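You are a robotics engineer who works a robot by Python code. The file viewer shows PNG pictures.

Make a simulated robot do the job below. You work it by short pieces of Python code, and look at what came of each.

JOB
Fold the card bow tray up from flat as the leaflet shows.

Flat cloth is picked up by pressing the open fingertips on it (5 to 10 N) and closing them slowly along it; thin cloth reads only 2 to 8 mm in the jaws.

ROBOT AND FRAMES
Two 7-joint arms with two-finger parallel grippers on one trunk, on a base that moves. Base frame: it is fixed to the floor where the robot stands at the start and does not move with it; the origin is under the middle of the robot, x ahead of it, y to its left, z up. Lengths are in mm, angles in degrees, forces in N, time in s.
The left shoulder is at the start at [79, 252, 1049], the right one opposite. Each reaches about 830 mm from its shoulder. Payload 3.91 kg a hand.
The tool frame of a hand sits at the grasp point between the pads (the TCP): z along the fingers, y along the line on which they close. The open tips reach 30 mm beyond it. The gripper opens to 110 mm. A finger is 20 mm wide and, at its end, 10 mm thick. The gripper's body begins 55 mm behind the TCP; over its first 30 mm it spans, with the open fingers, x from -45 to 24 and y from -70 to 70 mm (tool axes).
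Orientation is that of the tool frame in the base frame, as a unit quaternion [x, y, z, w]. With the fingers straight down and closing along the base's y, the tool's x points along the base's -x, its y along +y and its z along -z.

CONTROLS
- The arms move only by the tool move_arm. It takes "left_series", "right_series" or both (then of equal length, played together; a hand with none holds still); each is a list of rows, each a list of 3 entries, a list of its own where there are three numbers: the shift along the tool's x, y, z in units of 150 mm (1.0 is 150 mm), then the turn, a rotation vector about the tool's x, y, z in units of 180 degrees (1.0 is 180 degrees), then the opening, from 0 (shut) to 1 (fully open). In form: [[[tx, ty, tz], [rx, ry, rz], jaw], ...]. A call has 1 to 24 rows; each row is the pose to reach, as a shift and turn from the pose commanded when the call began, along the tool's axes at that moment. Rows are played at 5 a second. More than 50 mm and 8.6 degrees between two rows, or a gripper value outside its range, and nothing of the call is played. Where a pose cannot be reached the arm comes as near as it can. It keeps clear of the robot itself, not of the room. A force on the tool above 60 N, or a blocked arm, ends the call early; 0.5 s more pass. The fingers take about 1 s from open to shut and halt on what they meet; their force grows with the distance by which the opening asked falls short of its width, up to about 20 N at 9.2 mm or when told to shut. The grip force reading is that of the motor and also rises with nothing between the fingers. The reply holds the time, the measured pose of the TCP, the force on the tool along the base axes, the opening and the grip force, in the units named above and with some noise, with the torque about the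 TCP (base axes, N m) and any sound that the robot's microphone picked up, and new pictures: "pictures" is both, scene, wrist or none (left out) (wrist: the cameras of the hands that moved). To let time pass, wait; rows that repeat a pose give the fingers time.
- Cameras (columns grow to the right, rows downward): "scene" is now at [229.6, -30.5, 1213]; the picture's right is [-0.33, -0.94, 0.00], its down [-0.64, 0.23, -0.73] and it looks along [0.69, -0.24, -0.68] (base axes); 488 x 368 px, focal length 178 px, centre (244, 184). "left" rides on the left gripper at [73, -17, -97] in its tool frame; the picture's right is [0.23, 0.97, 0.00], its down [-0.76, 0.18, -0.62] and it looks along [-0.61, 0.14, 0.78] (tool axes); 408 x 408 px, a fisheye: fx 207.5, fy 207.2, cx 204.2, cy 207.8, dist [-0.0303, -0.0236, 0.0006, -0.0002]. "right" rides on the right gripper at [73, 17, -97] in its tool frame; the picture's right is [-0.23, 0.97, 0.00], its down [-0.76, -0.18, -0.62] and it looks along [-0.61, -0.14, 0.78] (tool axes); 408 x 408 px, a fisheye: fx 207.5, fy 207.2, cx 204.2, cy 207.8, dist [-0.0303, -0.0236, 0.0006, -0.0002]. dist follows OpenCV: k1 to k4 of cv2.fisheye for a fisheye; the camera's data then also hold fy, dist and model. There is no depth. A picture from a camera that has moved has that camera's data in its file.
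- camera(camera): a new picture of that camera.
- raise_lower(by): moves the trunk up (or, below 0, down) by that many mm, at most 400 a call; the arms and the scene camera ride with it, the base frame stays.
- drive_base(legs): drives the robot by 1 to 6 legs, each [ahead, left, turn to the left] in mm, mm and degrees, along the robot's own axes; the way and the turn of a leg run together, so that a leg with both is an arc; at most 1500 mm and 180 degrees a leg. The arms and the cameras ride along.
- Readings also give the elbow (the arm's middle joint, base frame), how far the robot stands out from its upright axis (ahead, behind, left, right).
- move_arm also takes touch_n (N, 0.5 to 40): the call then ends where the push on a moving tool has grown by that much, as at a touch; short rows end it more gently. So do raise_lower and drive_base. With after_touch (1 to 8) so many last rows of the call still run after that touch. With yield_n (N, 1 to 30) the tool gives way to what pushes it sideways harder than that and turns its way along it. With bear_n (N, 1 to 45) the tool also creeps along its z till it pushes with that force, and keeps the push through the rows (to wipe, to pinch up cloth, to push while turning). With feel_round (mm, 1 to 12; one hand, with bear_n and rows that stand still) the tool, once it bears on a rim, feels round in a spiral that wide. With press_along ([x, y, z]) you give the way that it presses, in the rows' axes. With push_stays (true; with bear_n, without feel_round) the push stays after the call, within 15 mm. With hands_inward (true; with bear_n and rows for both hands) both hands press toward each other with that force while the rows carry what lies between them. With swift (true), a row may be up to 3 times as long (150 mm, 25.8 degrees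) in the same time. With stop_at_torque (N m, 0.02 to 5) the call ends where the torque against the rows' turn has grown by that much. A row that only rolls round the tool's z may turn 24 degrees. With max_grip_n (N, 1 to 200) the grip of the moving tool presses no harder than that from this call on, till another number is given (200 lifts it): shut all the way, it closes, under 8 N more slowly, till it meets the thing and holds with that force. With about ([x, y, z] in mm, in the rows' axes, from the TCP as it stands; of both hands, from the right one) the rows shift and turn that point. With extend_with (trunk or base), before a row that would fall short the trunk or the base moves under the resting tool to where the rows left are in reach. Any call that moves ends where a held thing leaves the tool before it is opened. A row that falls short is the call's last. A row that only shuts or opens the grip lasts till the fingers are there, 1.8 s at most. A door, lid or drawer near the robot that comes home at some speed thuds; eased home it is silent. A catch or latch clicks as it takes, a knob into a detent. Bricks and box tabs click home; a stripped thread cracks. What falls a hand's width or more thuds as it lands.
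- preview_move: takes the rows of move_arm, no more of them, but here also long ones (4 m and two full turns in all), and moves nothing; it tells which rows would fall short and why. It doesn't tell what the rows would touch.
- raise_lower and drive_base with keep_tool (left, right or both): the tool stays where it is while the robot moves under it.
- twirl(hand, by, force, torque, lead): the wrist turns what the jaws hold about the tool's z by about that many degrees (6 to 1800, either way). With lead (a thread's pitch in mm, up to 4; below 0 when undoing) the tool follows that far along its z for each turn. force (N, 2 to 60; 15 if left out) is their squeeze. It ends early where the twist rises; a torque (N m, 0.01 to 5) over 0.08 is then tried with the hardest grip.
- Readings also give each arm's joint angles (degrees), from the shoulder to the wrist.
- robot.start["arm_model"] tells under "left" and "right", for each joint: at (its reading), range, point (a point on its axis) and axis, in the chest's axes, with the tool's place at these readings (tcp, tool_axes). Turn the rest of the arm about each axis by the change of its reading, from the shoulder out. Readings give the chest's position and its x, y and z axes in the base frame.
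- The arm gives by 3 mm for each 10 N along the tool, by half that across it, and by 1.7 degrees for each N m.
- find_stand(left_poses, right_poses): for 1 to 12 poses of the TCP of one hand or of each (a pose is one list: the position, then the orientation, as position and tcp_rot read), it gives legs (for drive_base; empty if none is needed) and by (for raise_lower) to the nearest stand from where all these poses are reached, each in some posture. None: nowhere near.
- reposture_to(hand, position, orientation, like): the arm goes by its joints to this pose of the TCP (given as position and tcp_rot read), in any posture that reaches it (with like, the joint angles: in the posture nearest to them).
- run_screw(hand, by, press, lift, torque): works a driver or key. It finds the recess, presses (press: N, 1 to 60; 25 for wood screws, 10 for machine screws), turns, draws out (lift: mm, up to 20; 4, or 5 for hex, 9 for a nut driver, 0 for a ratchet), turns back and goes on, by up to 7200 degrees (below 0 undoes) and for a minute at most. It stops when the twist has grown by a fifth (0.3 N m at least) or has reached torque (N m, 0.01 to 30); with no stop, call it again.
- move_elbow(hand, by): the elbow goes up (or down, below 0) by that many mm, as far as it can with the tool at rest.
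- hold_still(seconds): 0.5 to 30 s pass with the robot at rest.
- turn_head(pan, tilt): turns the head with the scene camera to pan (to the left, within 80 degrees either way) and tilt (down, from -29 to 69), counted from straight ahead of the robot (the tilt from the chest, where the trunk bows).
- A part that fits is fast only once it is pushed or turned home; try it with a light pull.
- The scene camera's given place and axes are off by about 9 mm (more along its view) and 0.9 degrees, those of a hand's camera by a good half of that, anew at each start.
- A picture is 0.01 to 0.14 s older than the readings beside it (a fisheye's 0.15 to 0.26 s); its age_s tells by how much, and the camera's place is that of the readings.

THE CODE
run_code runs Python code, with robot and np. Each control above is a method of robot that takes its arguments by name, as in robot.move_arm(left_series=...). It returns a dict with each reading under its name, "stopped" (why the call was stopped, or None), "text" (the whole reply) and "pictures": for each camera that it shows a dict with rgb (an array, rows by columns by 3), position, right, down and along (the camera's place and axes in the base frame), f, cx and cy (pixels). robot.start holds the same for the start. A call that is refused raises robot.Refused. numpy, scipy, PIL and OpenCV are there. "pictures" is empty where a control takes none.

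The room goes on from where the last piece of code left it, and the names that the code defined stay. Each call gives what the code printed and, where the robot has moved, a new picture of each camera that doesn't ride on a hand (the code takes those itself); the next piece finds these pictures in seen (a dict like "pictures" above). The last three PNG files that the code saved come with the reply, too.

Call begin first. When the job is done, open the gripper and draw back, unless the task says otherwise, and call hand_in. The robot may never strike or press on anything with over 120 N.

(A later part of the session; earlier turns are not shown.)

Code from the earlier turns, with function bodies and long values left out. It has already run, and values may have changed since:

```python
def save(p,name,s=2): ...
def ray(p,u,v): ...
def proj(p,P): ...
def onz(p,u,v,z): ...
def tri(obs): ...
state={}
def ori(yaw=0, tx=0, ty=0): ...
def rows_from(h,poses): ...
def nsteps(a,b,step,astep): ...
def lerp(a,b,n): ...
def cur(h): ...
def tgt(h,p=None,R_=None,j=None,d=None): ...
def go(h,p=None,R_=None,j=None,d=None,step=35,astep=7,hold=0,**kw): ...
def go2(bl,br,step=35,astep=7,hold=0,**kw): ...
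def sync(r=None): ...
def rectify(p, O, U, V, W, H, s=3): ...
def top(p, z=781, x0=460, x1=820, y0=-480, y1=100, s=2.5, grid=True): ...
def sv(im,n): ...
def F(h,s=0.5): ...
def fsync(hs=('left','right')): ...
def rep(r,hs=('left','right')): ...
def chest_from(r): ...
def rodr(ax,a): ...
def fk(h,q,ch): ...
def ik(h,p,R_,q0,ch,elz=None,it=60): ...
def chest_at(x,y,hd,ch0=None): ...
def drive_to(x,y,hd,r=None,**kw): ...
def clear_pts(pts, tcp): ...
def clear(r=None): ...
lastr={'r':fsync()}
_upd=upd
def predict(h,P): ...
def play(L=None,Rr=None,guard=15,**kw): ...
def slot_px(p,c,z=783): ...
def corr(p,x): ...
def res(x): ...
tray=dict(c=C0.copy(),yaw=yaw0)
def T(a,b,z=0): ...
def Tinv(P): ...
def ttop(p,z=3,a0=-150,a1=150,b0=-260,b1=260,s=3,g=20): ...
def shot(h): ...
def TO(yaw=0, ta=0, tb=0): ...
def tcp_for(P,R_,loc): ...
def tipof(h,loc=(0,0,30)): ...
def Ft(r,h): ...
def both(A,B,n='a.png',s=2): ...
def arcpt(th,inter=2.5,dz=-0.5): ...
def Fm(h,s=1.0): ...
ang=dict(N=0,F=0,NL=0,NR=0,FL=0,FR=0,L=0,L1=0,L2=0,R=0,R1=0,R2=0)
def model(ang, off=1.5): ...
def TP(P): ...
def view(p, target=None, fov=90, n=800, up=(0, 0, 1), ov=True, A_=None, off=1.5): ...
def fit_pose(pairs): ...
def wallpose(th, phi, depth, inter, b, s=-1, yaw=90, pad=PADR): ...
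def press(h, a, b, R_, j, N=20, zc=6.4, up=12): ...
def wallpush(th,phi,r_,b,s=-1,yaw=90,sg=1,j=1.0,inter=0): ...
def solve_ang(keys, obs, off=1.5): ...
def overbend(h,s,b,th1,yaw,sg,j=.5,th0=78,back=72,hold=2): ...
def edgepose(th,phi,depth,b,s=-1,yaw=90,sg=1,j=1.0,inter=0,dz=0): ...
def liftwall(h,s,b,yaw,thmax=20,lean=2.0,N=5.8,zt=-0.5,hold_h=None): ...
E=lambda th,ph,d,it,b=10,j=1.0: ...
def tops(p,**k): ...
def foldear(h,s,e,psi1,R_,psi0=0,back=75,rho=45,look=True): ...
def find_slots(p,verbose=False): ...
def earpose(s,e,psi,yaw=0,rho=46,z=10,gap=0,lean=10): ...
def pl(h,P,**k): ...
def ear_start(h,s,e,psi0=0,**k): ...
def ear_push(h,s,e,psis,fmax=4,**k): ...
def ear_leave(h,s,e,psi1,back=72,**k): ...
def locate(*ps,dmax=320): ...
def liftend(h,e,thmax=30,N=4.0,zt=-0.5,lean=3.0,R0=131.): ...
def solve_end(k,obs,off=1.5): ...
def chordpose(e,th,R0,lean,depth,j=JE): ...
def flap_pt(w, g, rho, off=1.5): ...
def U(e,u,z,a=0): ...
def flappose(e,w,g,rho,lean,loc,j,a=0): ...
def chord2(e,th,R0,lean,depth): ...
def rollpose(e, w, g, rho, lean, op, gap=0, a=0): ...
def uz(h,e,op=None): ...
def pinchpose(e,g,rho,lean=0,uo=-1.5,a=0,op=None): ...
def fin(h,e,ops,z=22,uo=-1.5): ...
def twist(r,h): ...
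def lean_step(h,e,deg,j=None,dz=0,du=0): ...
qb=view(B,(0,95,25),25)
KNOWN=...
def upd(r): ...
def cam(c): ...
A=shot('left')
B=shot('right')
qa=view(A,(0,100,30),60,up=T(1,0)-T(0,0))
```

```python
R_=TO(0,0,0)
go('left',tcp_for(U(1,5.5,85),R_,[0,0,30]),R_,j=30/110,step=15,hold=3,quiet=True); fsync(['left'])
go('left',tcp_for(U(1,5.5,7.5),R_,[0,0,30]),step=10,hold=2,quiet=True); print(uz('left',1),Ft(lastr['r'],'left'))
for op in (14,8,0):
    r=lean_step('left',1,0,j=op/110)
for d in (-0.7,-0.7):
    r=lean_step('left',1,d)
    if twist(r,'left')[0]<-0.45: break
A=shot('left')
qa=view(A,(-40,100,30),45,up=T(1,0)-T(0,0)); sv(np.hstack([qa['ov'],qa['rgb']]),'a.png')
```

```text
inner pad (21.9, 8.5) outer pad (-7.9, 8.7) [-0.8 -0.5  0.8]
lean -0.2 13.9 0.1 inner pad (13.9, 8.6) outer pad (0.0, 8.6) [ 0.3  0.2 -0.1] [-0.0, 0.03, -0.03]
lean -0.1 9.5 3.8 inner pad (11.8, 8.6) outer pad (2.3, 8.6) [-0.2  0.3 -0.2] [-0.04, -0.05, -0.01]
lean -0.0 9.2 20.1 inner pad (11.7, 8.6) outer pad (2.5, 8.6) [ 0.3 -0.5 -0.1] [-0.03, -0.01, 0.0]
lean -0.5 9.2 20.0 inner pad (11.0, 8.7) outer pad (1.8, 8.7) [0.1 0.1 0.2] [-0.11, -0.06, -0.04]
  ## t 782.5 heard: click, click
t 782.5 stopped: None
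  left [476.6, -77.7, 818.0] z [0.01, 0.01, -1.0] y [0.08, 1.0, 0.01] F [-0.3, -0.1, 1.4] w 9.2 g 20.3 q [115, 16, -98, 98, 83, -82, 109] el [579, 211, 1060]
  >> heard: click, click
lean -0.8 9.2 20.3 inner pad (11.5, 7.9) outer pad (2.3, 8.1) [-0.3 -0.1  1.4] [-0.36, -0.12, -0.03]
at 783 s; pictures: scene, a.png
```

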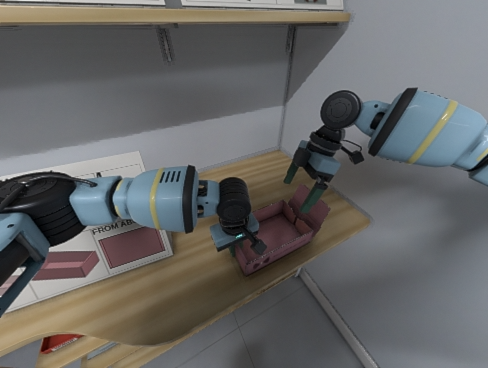

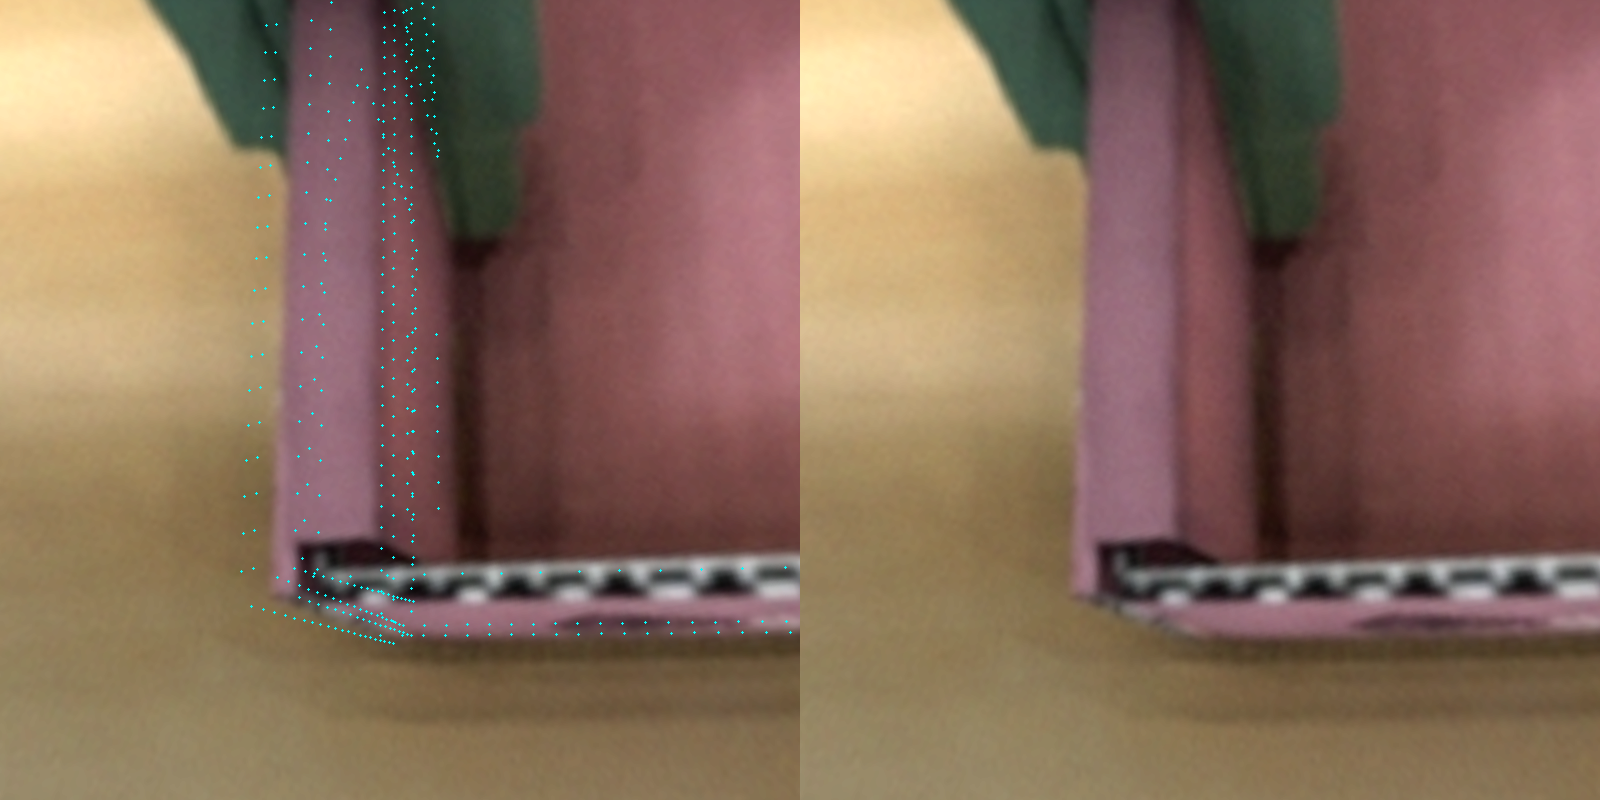

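```python
r=lean_step('left',1,0.8,dz=0.3)
for op in (13,30): r=lean_step('left',1,0,j=op/110)
go('left',d=[0,0,80],step=12,quiet=True)
RL=TO(-90,0,20)
go('right',tcp_for(T(0,-175,150),TO(0,0,-5),[0,0,30]),TO(0,0,-5),j=60/110,step=20,hold=1,quiet=True)
go('left',tcp_for(T(0,20,90),TO(-90,0,0),[0,0,30]),TO(-90,0,0),j=1,step=20,hold=1,quiet=True); fsync(); clear(lastr['r'])
A=shot('left');B=shot('right')
sv(ttop(A,z=63.5,a0=-90,a1=90,b0=-140,b1=140,s=5,g=10),'a.png')
qb=view(B,(0,-100,60),80,up=T(1,0)-T(0,0)); sv(np.hstack([qb['ov'],qb['rgb']]),'b.png')
```

```text
lean -0.6 9.2 19.7 inner pad (11.2, 8.8) outer pad (2.0, 8.8) [0.8 0.7 0.8] [-0.1, -0.06, -0.01]
lean -0.6 12.9 0.1 inner pad (13.0, 8.7) outer pad (0.1, 8.9) [-0.3  0.6 -0.2] [0.01, -0.01, 0.01]
lean -0.6 29.9 0.1 inner pad (21.5, 8.6) outer pad (-8.4, 9.0) [ 0.3  0.4 -0.4] [-0.02, 0.02, -0.02]
  clear left {'wall': 323, 'leaf': 139, 'shelf': 159, 'table': 134}
  clear right {'wall': 64, 'leaf': 421, 'shelf': 184, 'table': 194}
at 795 s; pictures: scene, a.png, b.png
```

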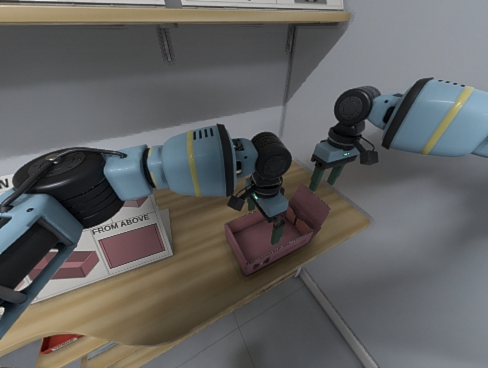

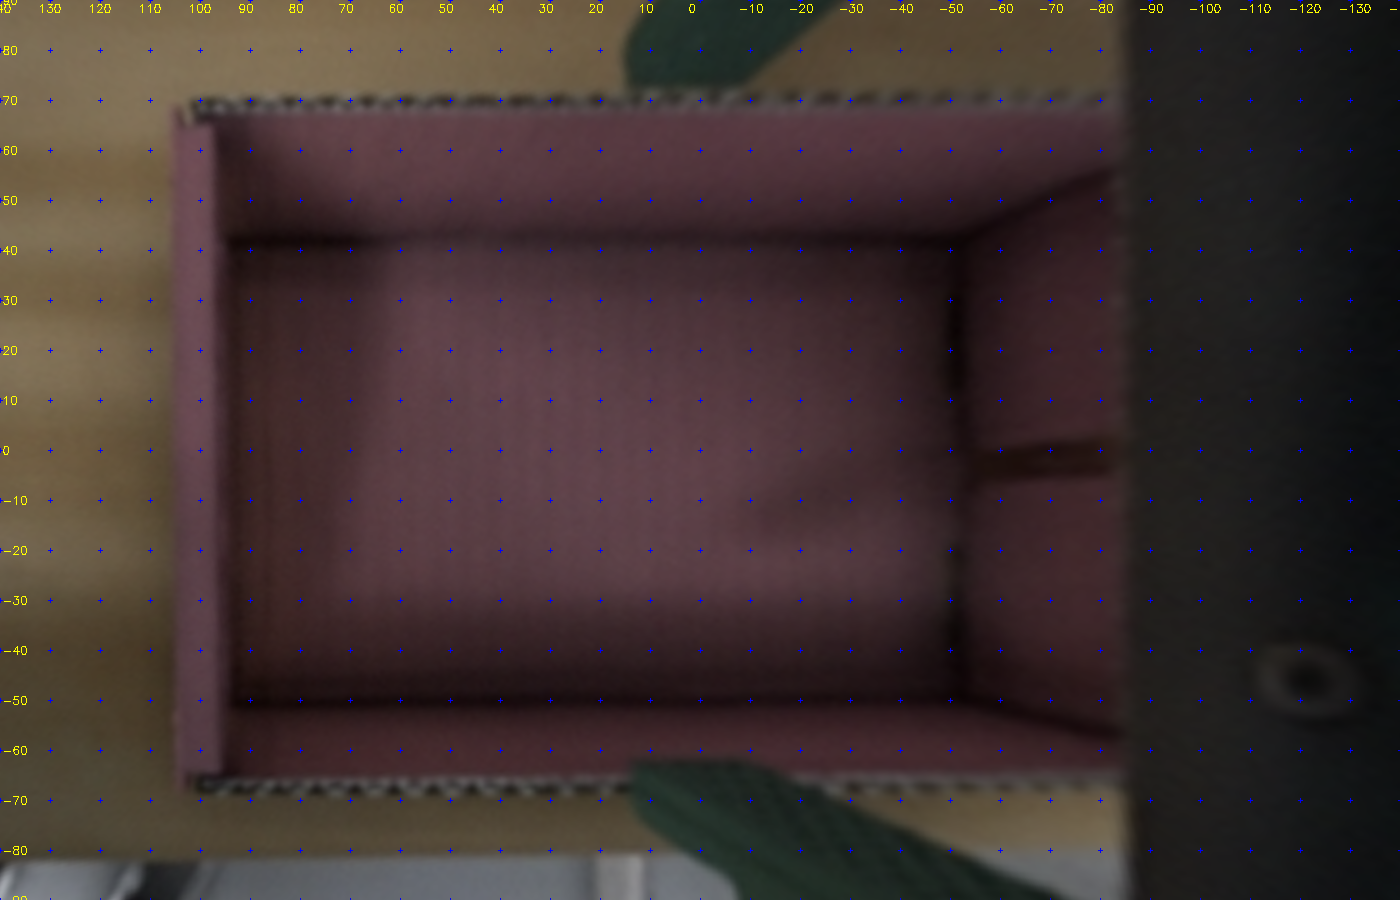

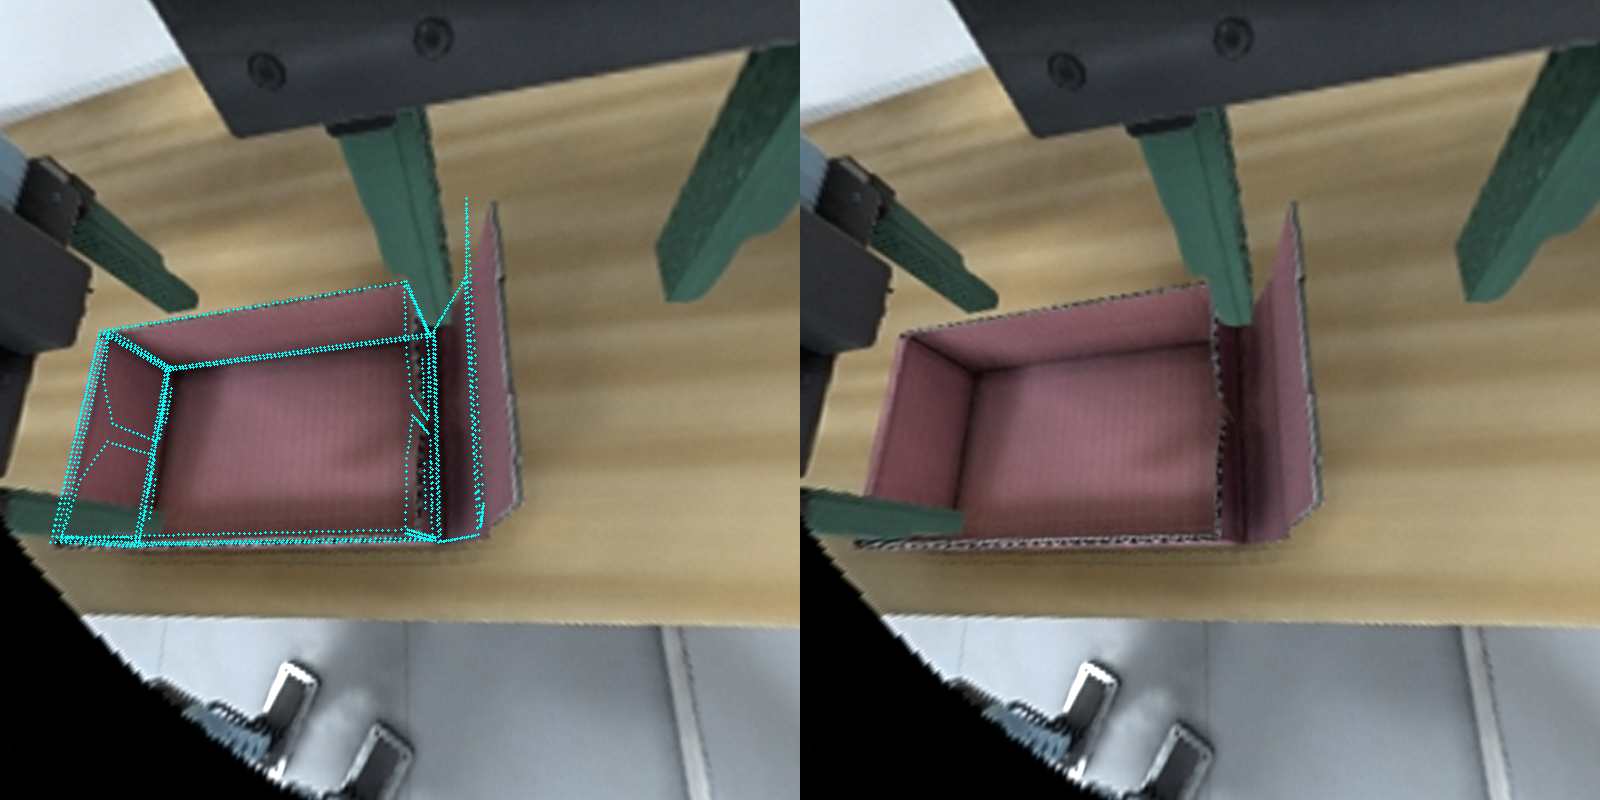

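```python
tray['c']=T(0.3,-3.5)[:2]
solve_end('R',[(qb,488,538,'R',2),(qb,520,502,'R2',2),(qb,492,202,'R2',1)])
RL=TO(-90,0,20)
go('left',tcp_for(T(0,32,90),RL,[0,0,30]),RL,j=0.78,step=20,hold=2,quiet=True); fsync(['left'])
press('left',0,32,RL,0.78,17)
B=shot('right'); qb=view(B,(0,-100,60),80,up=T(1,0)-T(0,0)); sv(qb['ov'],'a.png'); print(flap_pt(ang['R'],2*ang['R1'],60.5))
```

```text
R [60.2 16.5] [ 1.9 -4.5 -1.4 -0.5  1.5 -6.8]
press left [-0.6 31.5  6.5] [-1.2  1.2 16.7]
(-49.67905507692457, 121.5858549503123)
at 801 s; pictures: scene, a.png
```

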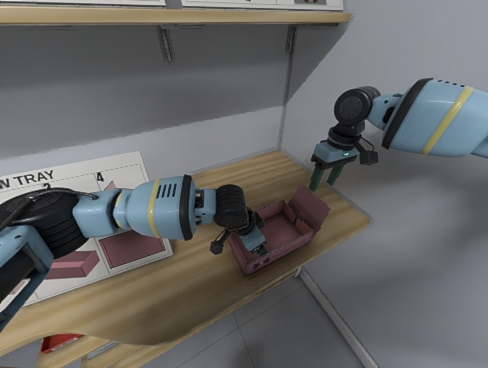

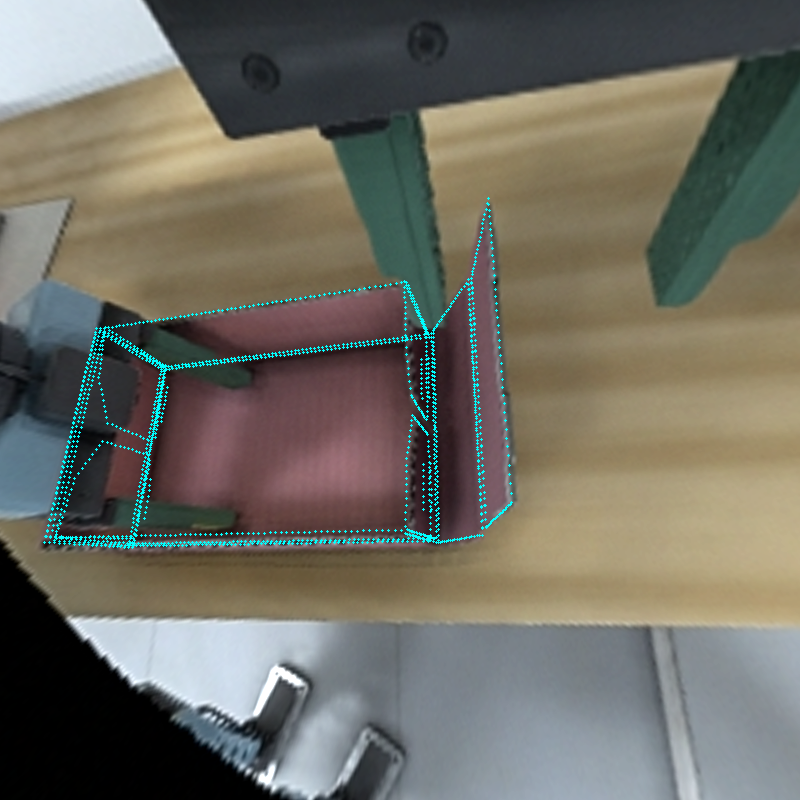

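```python
p0=rollpose(-1,60,16,46,10,60,gap=15)
go('right',p0[0]+[0,0,42],p0[1],step=15,hold=1,quiet=True); fsync(['right']); go('right',p0[0],p0[1],step=10,hold=1,quiet=True); print(uz('right',-1),Ft(lastr['r'],'right')); clear(lastr['r'])
seq=[(59,16,10),(62,17,10),(66,20,9),(70,23,8),(75,25,7),(80,27,6),(85,30,5),(89,34,5),(91,40,5),(91.5,47,5),(91.5,55,5),(91.5,62,5),(91.5,69,5),(91.5,76,5),(91.5,83,5),(91.5,90,5)]
P=[rollpose(-1,w,g,45,ln,60) for w,g,ln in seq]
print(predict('right',P))
for i in range(0,len(P),2):
    r=play(None,P[i:i+2],quiet=True); f=Ft(r,'right'); print(seq[i+1],uz('right',-1),f)
    if np.linalg.norm(f)>7 or 'out of reach' in r['text']: break
B=shot('right'); ang.update(R=90,R1=45,R2=45)
qb=view(B,(0,-80,50),80,up=T(1,0)-T(0,0)); sv(np.hstack([qb['ov'],qb['rgb']]),'a.png')
```

```text
inner pad (-71.4, 101.4) outer pad (-130.2, 91.1) [ 0.4 -0.2 -0.1]
  clear left {'wall': 376, 'leaf': 86, 'shelf': 194, 'table': 45}
  clear right {'wall': 56, 'leaf': 452, 'shelf': 213, 'table': 141}
({'wall': 59, 'leaf': 331, 'shelf': 203, 'table': 113}, 31, np.float64(0.2), array([ 126.4,   31.9, -103.3,   88.7,  100. ,  -77.7,   27.8]), array([ 168.8, -385.7, 1117.1]))
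(62, 17, 10) inner pad (-50.9, 107.2) outer pad (-109.8, 96.9) [-1.  -0.3 -0.5]
(70, 23, 8) inner pad (-33.1, 114.2) outer pad (-92.2, 105.8) [0.4 0.1 0.3]
(80, 27, 6) inner pad (-8.3, 117.2) outer pad (-67.6, 110.9) [ 0.9 -0.6  0.2]
(89, 34, 5) inner pad (13.4, 113.5) outer pad (-46.0, 108.4) [-0.2 -1.4  0. ]
(91.5, 47, 5) inner pad (27.2, 105.0) outer pad (-31.7, 99.9) [-0.8 -1.2  0.5]
(91.5, 62, 5) inner pad (36.6, 95.1) outer pad (-22.4, 90.0) [ 1.1 -1.7  0.3]
(91.5, 76, 5) inner pad (44.3, 83.0) outer pad (-15.1, 77.6) [-0.8 -2.   1.4]
(91.5, 90, 5) inner pad (45.8, 73.0) outer pad (-13.4, 67.6) [-0.6 -2.1  0.1]
at 811 s; pictures: scene, a.png
```

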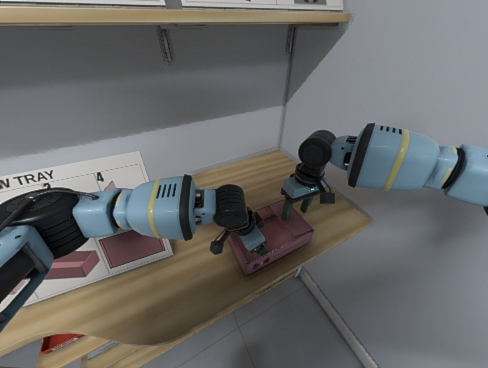

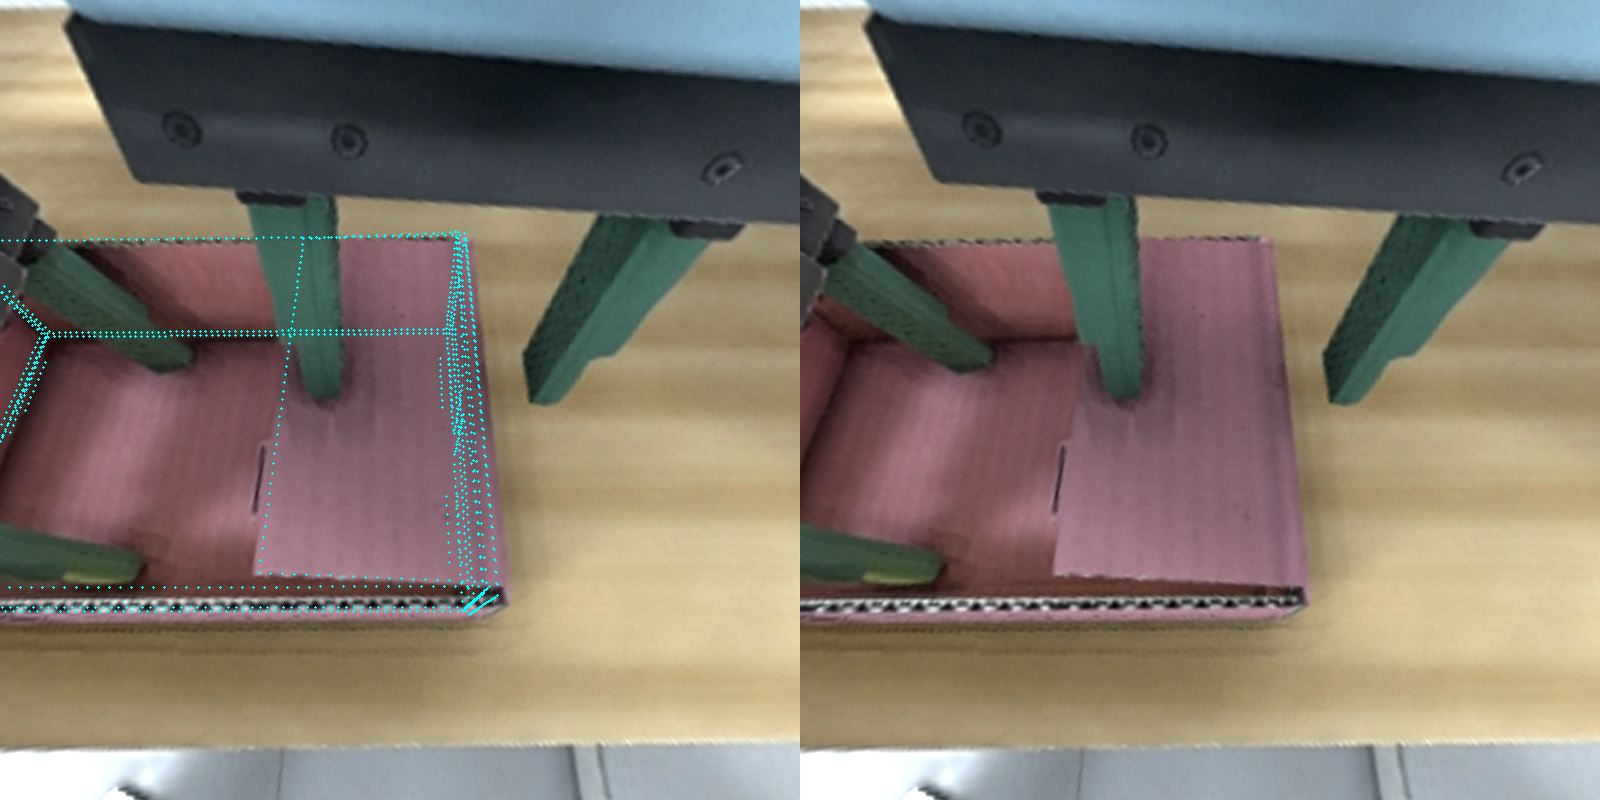

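```python
P=[pinchpose(-1,g,42,5,op=60) for g in (96,101,106,106,106)]
r=play(None,P,quiet=True); print(uz('right',-1),Ft(r,'right'))
for op in (56,52,48):
    r=play(None,[pinchpose(-1,106,42,5,op=op)]*2,quiet=True); print(op,r['right_width'],r['right_gripper_force'],uz('right',-1),Ft(r,'right'))
go('left',d=[0,0,20],step=6,quiet=True); go('left',d=[0,0,75],step=20,quiet=True)
r=go('left',tcp_for(T(0,50,110),TO(-80,0,22),[0,0,30]),TO(-80,0,22),j=1,step=20,hold=1,quiet=True); print(uz('right',-1),Ft(r,'right'))
for g,ln in ((114,4),(122,3),(130,2),(137,1.5),(144,1),(150,1),(156,1),(162,1)):
    p=pinchpose(-1,g,43,ln); r=play(None,[p,p],quiet=True); print(g,round(p[2]*110,1),r['right_width'],r['right_gripper_force'],uz('right',-1),Ft(r,'right'),np.round(twist(r,'right'),2).tolist())
    if np.linalg.norm(Ft(r,'right'))>5 or r['right_gripper_force']>6: break
A=shot('left');B=shot('right'); ang.update(R=90,R1=g/2,R2=g/2)
qb=view(B,(0,-90,40),80,up=T(1,0)-T(0,0)); qa=view(A,(0,-90,30),50); sv(np.hstack([qb['ov'],qa['rgb']]),'a.png')
```

```text
inner pad (45.5, 60.8) outer pad (-14.0, 55.3) [0.8 0.4 2.4]
56 56.2 0.2 inner pad (46.6, 59.6) outer pad (-9.4, 54.5) [1.  0.1 2.3]
52 52.3 0.1 inner pad (45.8, 60.8) outer pad (-6.2, 55.9) [ 0.7 -0.5  1.8]
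48 48.9 1.0 inner pad (46.1, 60.9) outer pad (-2.6, 56.8) [0.7 0.7 1. ]
inner pad (47.0, 60.7) outer pad (-1.4, 56.5) [-0.5  1.   0.7]
114 47.0 47.5 1.5 inner pad (44.8, 55.0) outer pad (-2.5, 51.4) [-0.   0.2  1.6] [0.0, -0.02, 0.02]
122 44.5 44.8 0.1 inner pad (42.4, 48.8) outer pad (-2.4, 46.3) [-0.9 -1.1  2. ] [0.01, -0.02, 0.0]
130 41.3 41.8 0.9 inner pad (39.8, 44.2) outer pad (-2.0, 42.7) [-0.4 -0.2  3.5] [0.02, 0.0, -0.02]
137 38.0 38.2 0.6 inner pad (37.4, 40.2) outer pad (-0.8, 39.0) [ 0.4 -0.5  3.5] [0.04, 0.0, -0.03]
144 34.2 35.2 2.0 inner pad (33.2, 35.7) outer pad (-2.0, 35.1) [-0.3 -0.7  3.6] [-0.0, 0.02, 0.0]
150 30.6 30.8 1.2 inner pad (29.6, 32.6) outer pad (-1.2, 32.0) [-1.8  1.2  3.3] [0.07, -0.03, 0.0]
156 26.7 27.4 0.8 inner pad (24.3, 31.0) outer pad (-3.1, 30.4) [ 0.5 -0.1  3.2] [0.05, 0.0, -0.02]
162 22.6 23.0 1.3 inner pad (20.3, 28.4) outer pad (-2.7, 28.0) [-1.2  1.   3. ] [0.03, -0.03, 0.03]
at 823 s; pictures: scene, a.png
```

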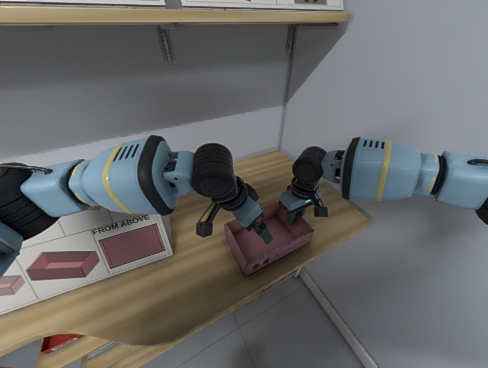

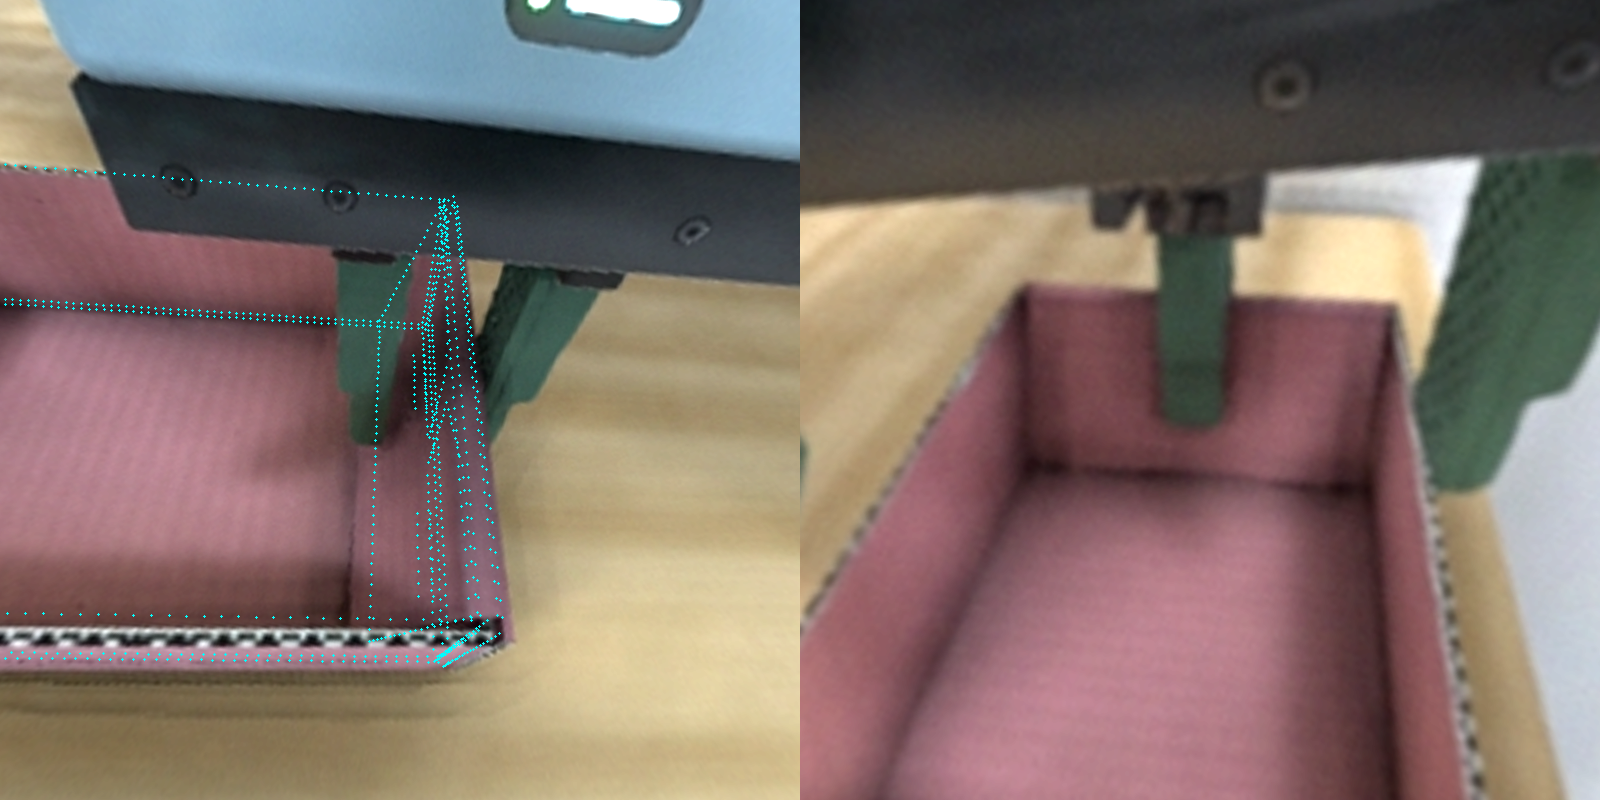

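```python
def tw(r,h,e): return e*twist(r,h)[0]
for op in (19.4,16.2,13,9.8,6.6,3.3,0):
    fz=Ft(r,'right')[2]
    r=lean_step('right',-1,0,j=op/110,dz=float(np.clip((fz-1.0)*0.35,-1.5,1.0)))
    for k in range(3):
        t_=tw(r,'right',-1)
        if t_<-0.1: r=lean_step('right',-1,0.8)
        else: break
    if r['right_width']<10.3: break
A=shot('left');B=shot('right'); ang.update(R=90,R1=88,R2=88)
qb=view(B,(0,-90,40),80,up=T(1,0)-T(0,0)); qa=view(A,(0,-90,30),50); sv(np.hstack([qb['rgb'],qa['rgb']]),'a.png')
```

```text
lean 1.2 22.1 5.9 inner pad (21.4, 27.4) outer pad (-0.7, 27.0) [ 0.3 -0.2 -0.4] [-0.03, -0.0, -0.05]
lean 1.3 21.4 10.1 inner pad (21.5, 28.0) outer pad (0.1, 27.6) [-1.4 -0.3 -0.6] [0.12, 0.02, -0.02]
lean 2.1 21.1 9.6 inner pad (21.4, 28.2) outer pad (0.3, 27.4) [ 0.2 -0.4 -0.8] [-0.05, -0.0, -0.02]
lean 2.1 20.6 15.5 inner pad (21.1, 28.2) outer pad (0.5, 27.4) [ 0.5 -0.8  1.7] [0.04, 0.0, -0.02]
lean 2.1 20.3 18.5 inner pad (21.4, 28.2) outer pad (1.1, 27.5) [-1.1 -0.4  2.6] [0.07, 0.01, 0.01]
lean 2.3 20.1 19.2 inner pad (21.5, 28.2) outer pad (1.4, 27.4) [-0.7 -0.7  0.1] [0.08, 0.03, 0.01]
lean 2.3 20.1 18.5 inner pad (21.5, 28.3) outer pad (1.4, 27.5) [-0.1 -0.   0.1] [0.08, -0.01, 0.01]
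lean 2.3 20.1 19.4 inner pad (21.5, 28.3) outer pad (1.4, 27.5) [1.  0.4 0.3] [0.11, -0.0, 0.01]
lean 2.8 19.2 17.0 inner pad (21.0, 28.5) outer pad (1.8, 27.6) [-0.2  0.7  0.7] [0.04, 0.04, 0.03]
at 834 s; pictures: scene, a.png
```

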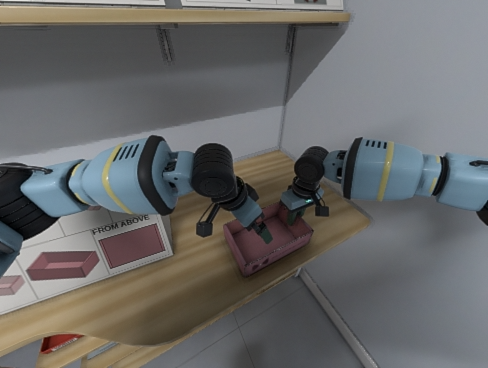

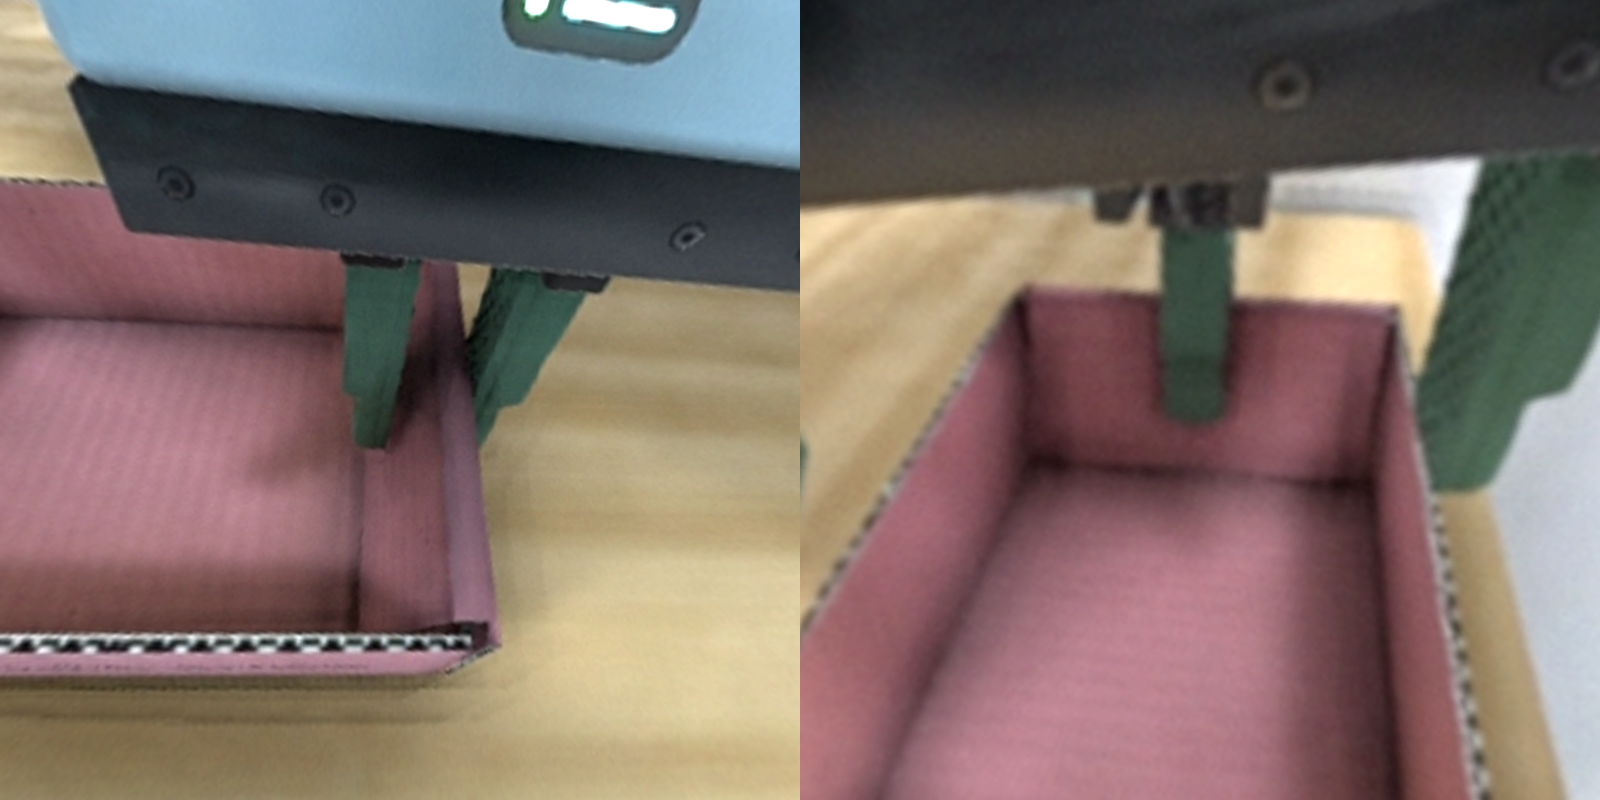

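```python
def mtw(h):
    v=[twist(upd(robot.hold_still(seconds=0.5)),h)[0] for i in range(2)]; return float(np.mean(v)),state[h]['w']
for k in range(7):
    r=lean_step('right',-1,0.7,du=-0.4)
    t_,w=mtw('right'); print('   ',round(t_,3),w)
    if w<12 or t_<-0.045: break
A=shot('left');B=shot('right')
qb=view(B,(0,-90,40),80,up=T(1,0)-T(0,0)); qa=view(A,(0,-90,30),50); sv(np.hstack([qb['rgb'],qa['rgb']]),'a.png')
```

```text
lean 3.4 17.8 14.7 inner pad (18.1, 28.5) outer pad (0.4, 27.4) [0.3 0.8 0.4] [-0.02, -0.02, -0.01]
    -0.002 17.8
lean 4.1 16.5 20.4 inner pad (17.2, 28.2) outer pad (0.7, 27.0) [-0.4 -1.   1.3] [0.04, -0.01, 0.01]
    0.046 16.2
lean 4.7 14.9 19.3 inner pad (17.1, 28.3) outer pad (2.3, 27.1) [ 0.6 -0.5  1.5] [0.09, 0.05, 0.0]
    0.112 14.9
lean 5.5 13.3 18.3 inner pad (14.3, 29.7) outer pad (1.1, 28.4) [-0.1 -0.4 -0.2] [0.03, -0.01, -0.05]
    0.039 13.1
lean 6.1 12.4 16.7 inner pad (13.8, 29.7) outer pad (1.5, 28.4) [ 0.4 -0.1  0.3] [-0.07, -0.06, 0.0]
    -0.069 12.4
at 845 s; pictures: scene, a.png
```

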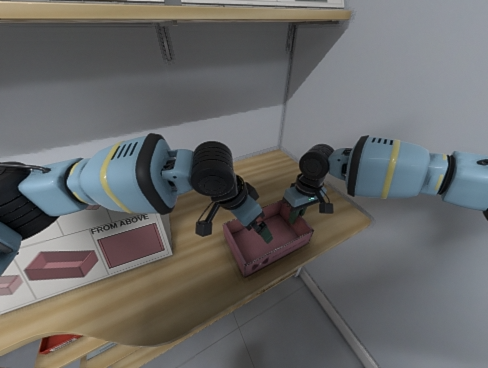

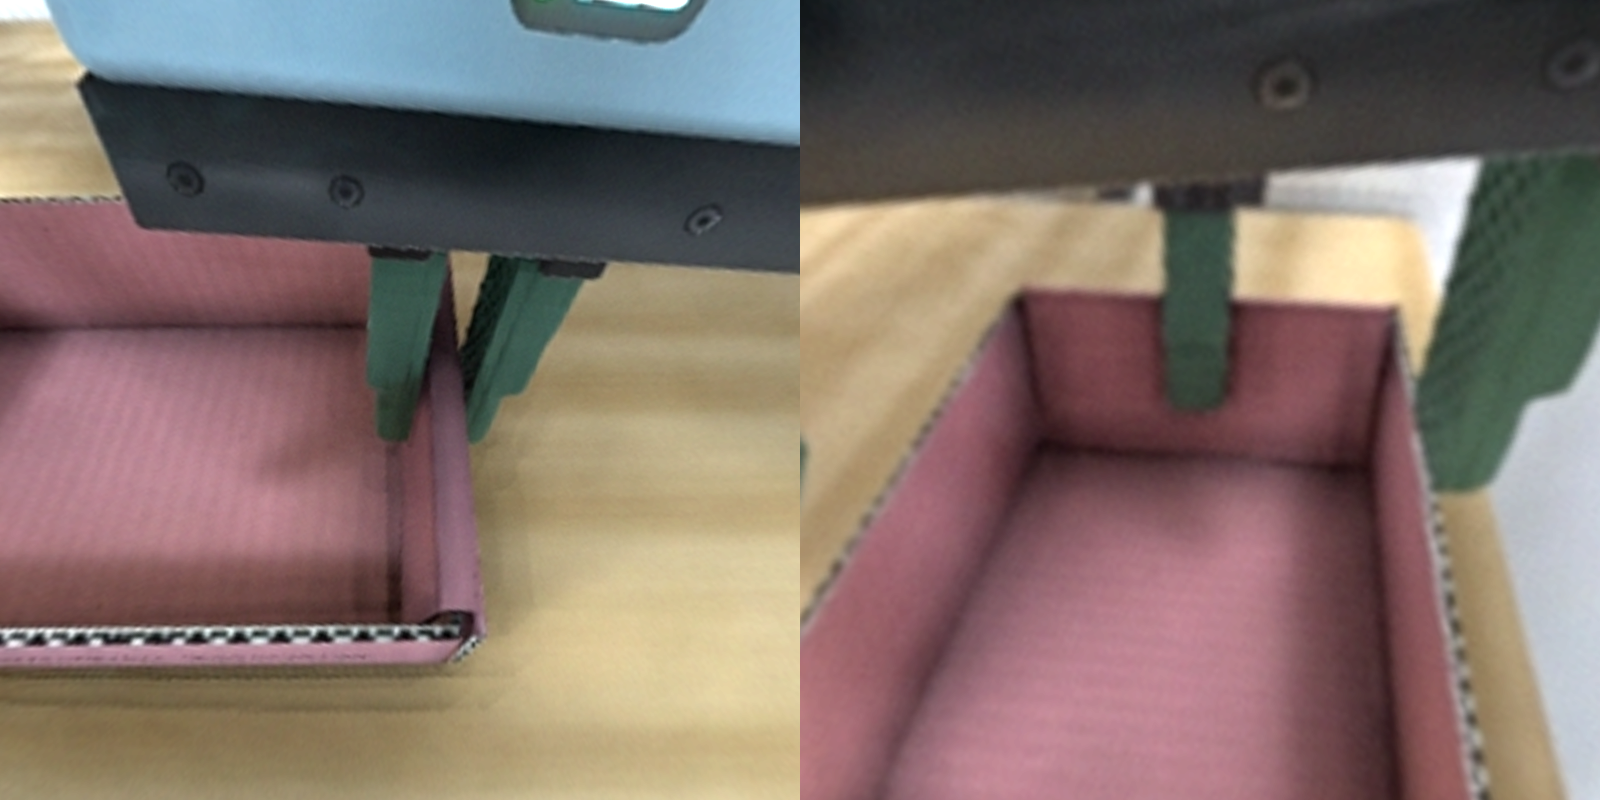

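```python
for k in range(8):
    fz=Ft(r,'right')[2]
    r=lean_step('right',-1,-0.8,dz=float(np.clip((fz-1.0)*0.3,-0.5,0.7)))
    if 'click' in r['text'] or twist(r,'right')[0]>0.22: break
A=shot('left');B=shot('right')
qb=view(B,(0,-90,40),80,up=T(1,0)-T(0,0)); qa=view(A,(0,-90,30),50); sv(np.hstack([qb['rgb'],qa['rgb']]),'a.png')
```

```text
lean 5.5 12.4 17.2 inner pad (14.1, 29.5) outer pad (1.7, 28.3) [-0.2  0.9  2.4] [-0.0, 0.03, 0.01]
lean 4.7 12.3 16.7 inner pad (15.7, 29.2) outer pad (3.4, 28.2) [1.1 0.4 0.7] [0.05, -0.07, -0.01]
lean 3.9 12.3 15.7 inner pad (15.7, 29.1) outer pad (3.4, 28.3) [-0.3  0.1  2.6] [0.06, -0.1, 0.01]
lean 3.2 12.3 16.8 inner pad (13.8, 28.1) outer pad (1.5, 27.4) [ 0.2 -0.5 -0.2] [0.07, 0.05, 0.03]
lean 2.3 12.3 16.9 inner pad (14.0, 29.0) outer pad (1.7, 28.5) [-0.4 -0.1  3.3] [0.11, -0.0, 0.01]
lean 1.6 12.3 16.1 inner pad (13.9, 29.2) outer pad (1.6, 28.8) [-0.1 -0.6  0. ] [0.13, 0.09, -0.01]
lean 0.9 12.3 17.0 inner pad (14.3, 28.2) outer pad (2.0, 28.0) [ 0.4 -0.2  2.5] [0.18, 0.01, -0.02]
lean 0.1 12.1 16.5 inner pad (15.3, 29.7) outer pad (3.2, 29.7) [0.8 0.4 1.8] [0.28, -0.04, -0.02]
at 853 s; pictures: scene, a.png
```

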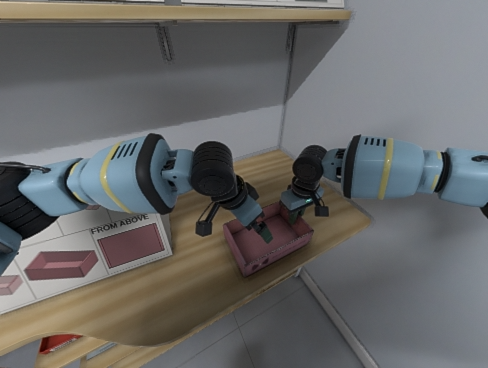

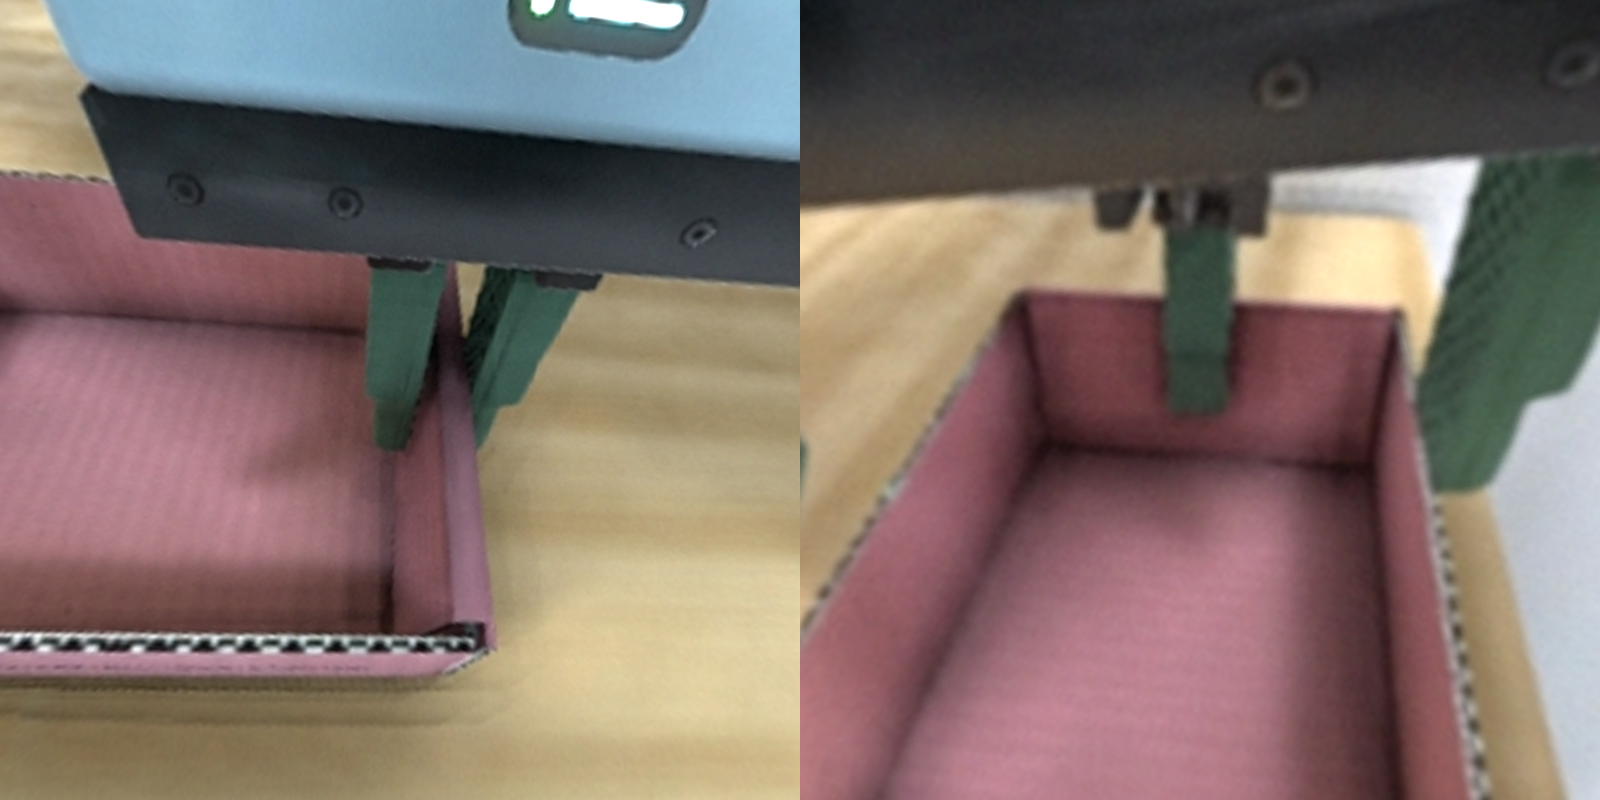

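```python
r=lean_step('right',-1,0.8)
for op in (11,16,24): r=lean_step('right',-1,0,j=op/110)
B=shot('right'); qb1=view(B,(0,-90,40),80,up=T(1,0)-T(0,0))
fsync(['right']); R_=TO(0,0,-0.5)
t=tipof('right'); print(t)
r=go('right',tcp_for(U(-1,9.5,8),R_,[0,0,30]),R_,step=3,hold=3,quiet=True); print(uz('right',-1),Ft(r,'right'))
B=shot('right'); qb=view(B,(0,-90,40),80,up=T(1,0)-T(0,0)); sv(np.hstack([qb1['rgb'],qb['rgb']]),'a.png')
```

```text
lean 0.3 8.9 19.9 inner pad (11.2, 28.2) outer pad (2.3, 28.2) [-0.3  1.2  0.6] [-0.06, -0.04, 0.02]
  ## t 854.7 heard: click, click
t 854.7 stopped: None
  right [459.8, -281.7, 838.2] z [-0.01, 0.01, -1.0] y [0.08, 1.0, 0.01] F [0.1, -0.1, 0.1] w 10.9 g 0.0 q [126, 29, -108, 88, 96, -74, 29] el [179, -381, 1110]
  >> heard: click, click
lean 0.6 10.9 0.0 inner pad (12.2, 28.3) outer pad (1.3, 28.1) [ 0.1 -0.1  0.1] [0.01, 0.0, -0.02]
lean 0.7 16.0 0.0 inner pad (15.0, 28.3) outer pad (-1.0, 28.1) [-0.3  0.2 -1.3] [0.0, -0.01, 0.06]
lean 0.7 23.9 0.1 inner pad (18.8, 28.3) outer pad (-5.1, 28.1) [ 0.4 -0.5  0.1] [-0.02, -0.0, -0.01]
[   0.5 -100.5   28.2]
inner pad (22.3, 7.2) outer pad (-1.6, 7.0) [-0.8 -0.3  0.6]
at 861 s; pictures: scene, a.png
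```

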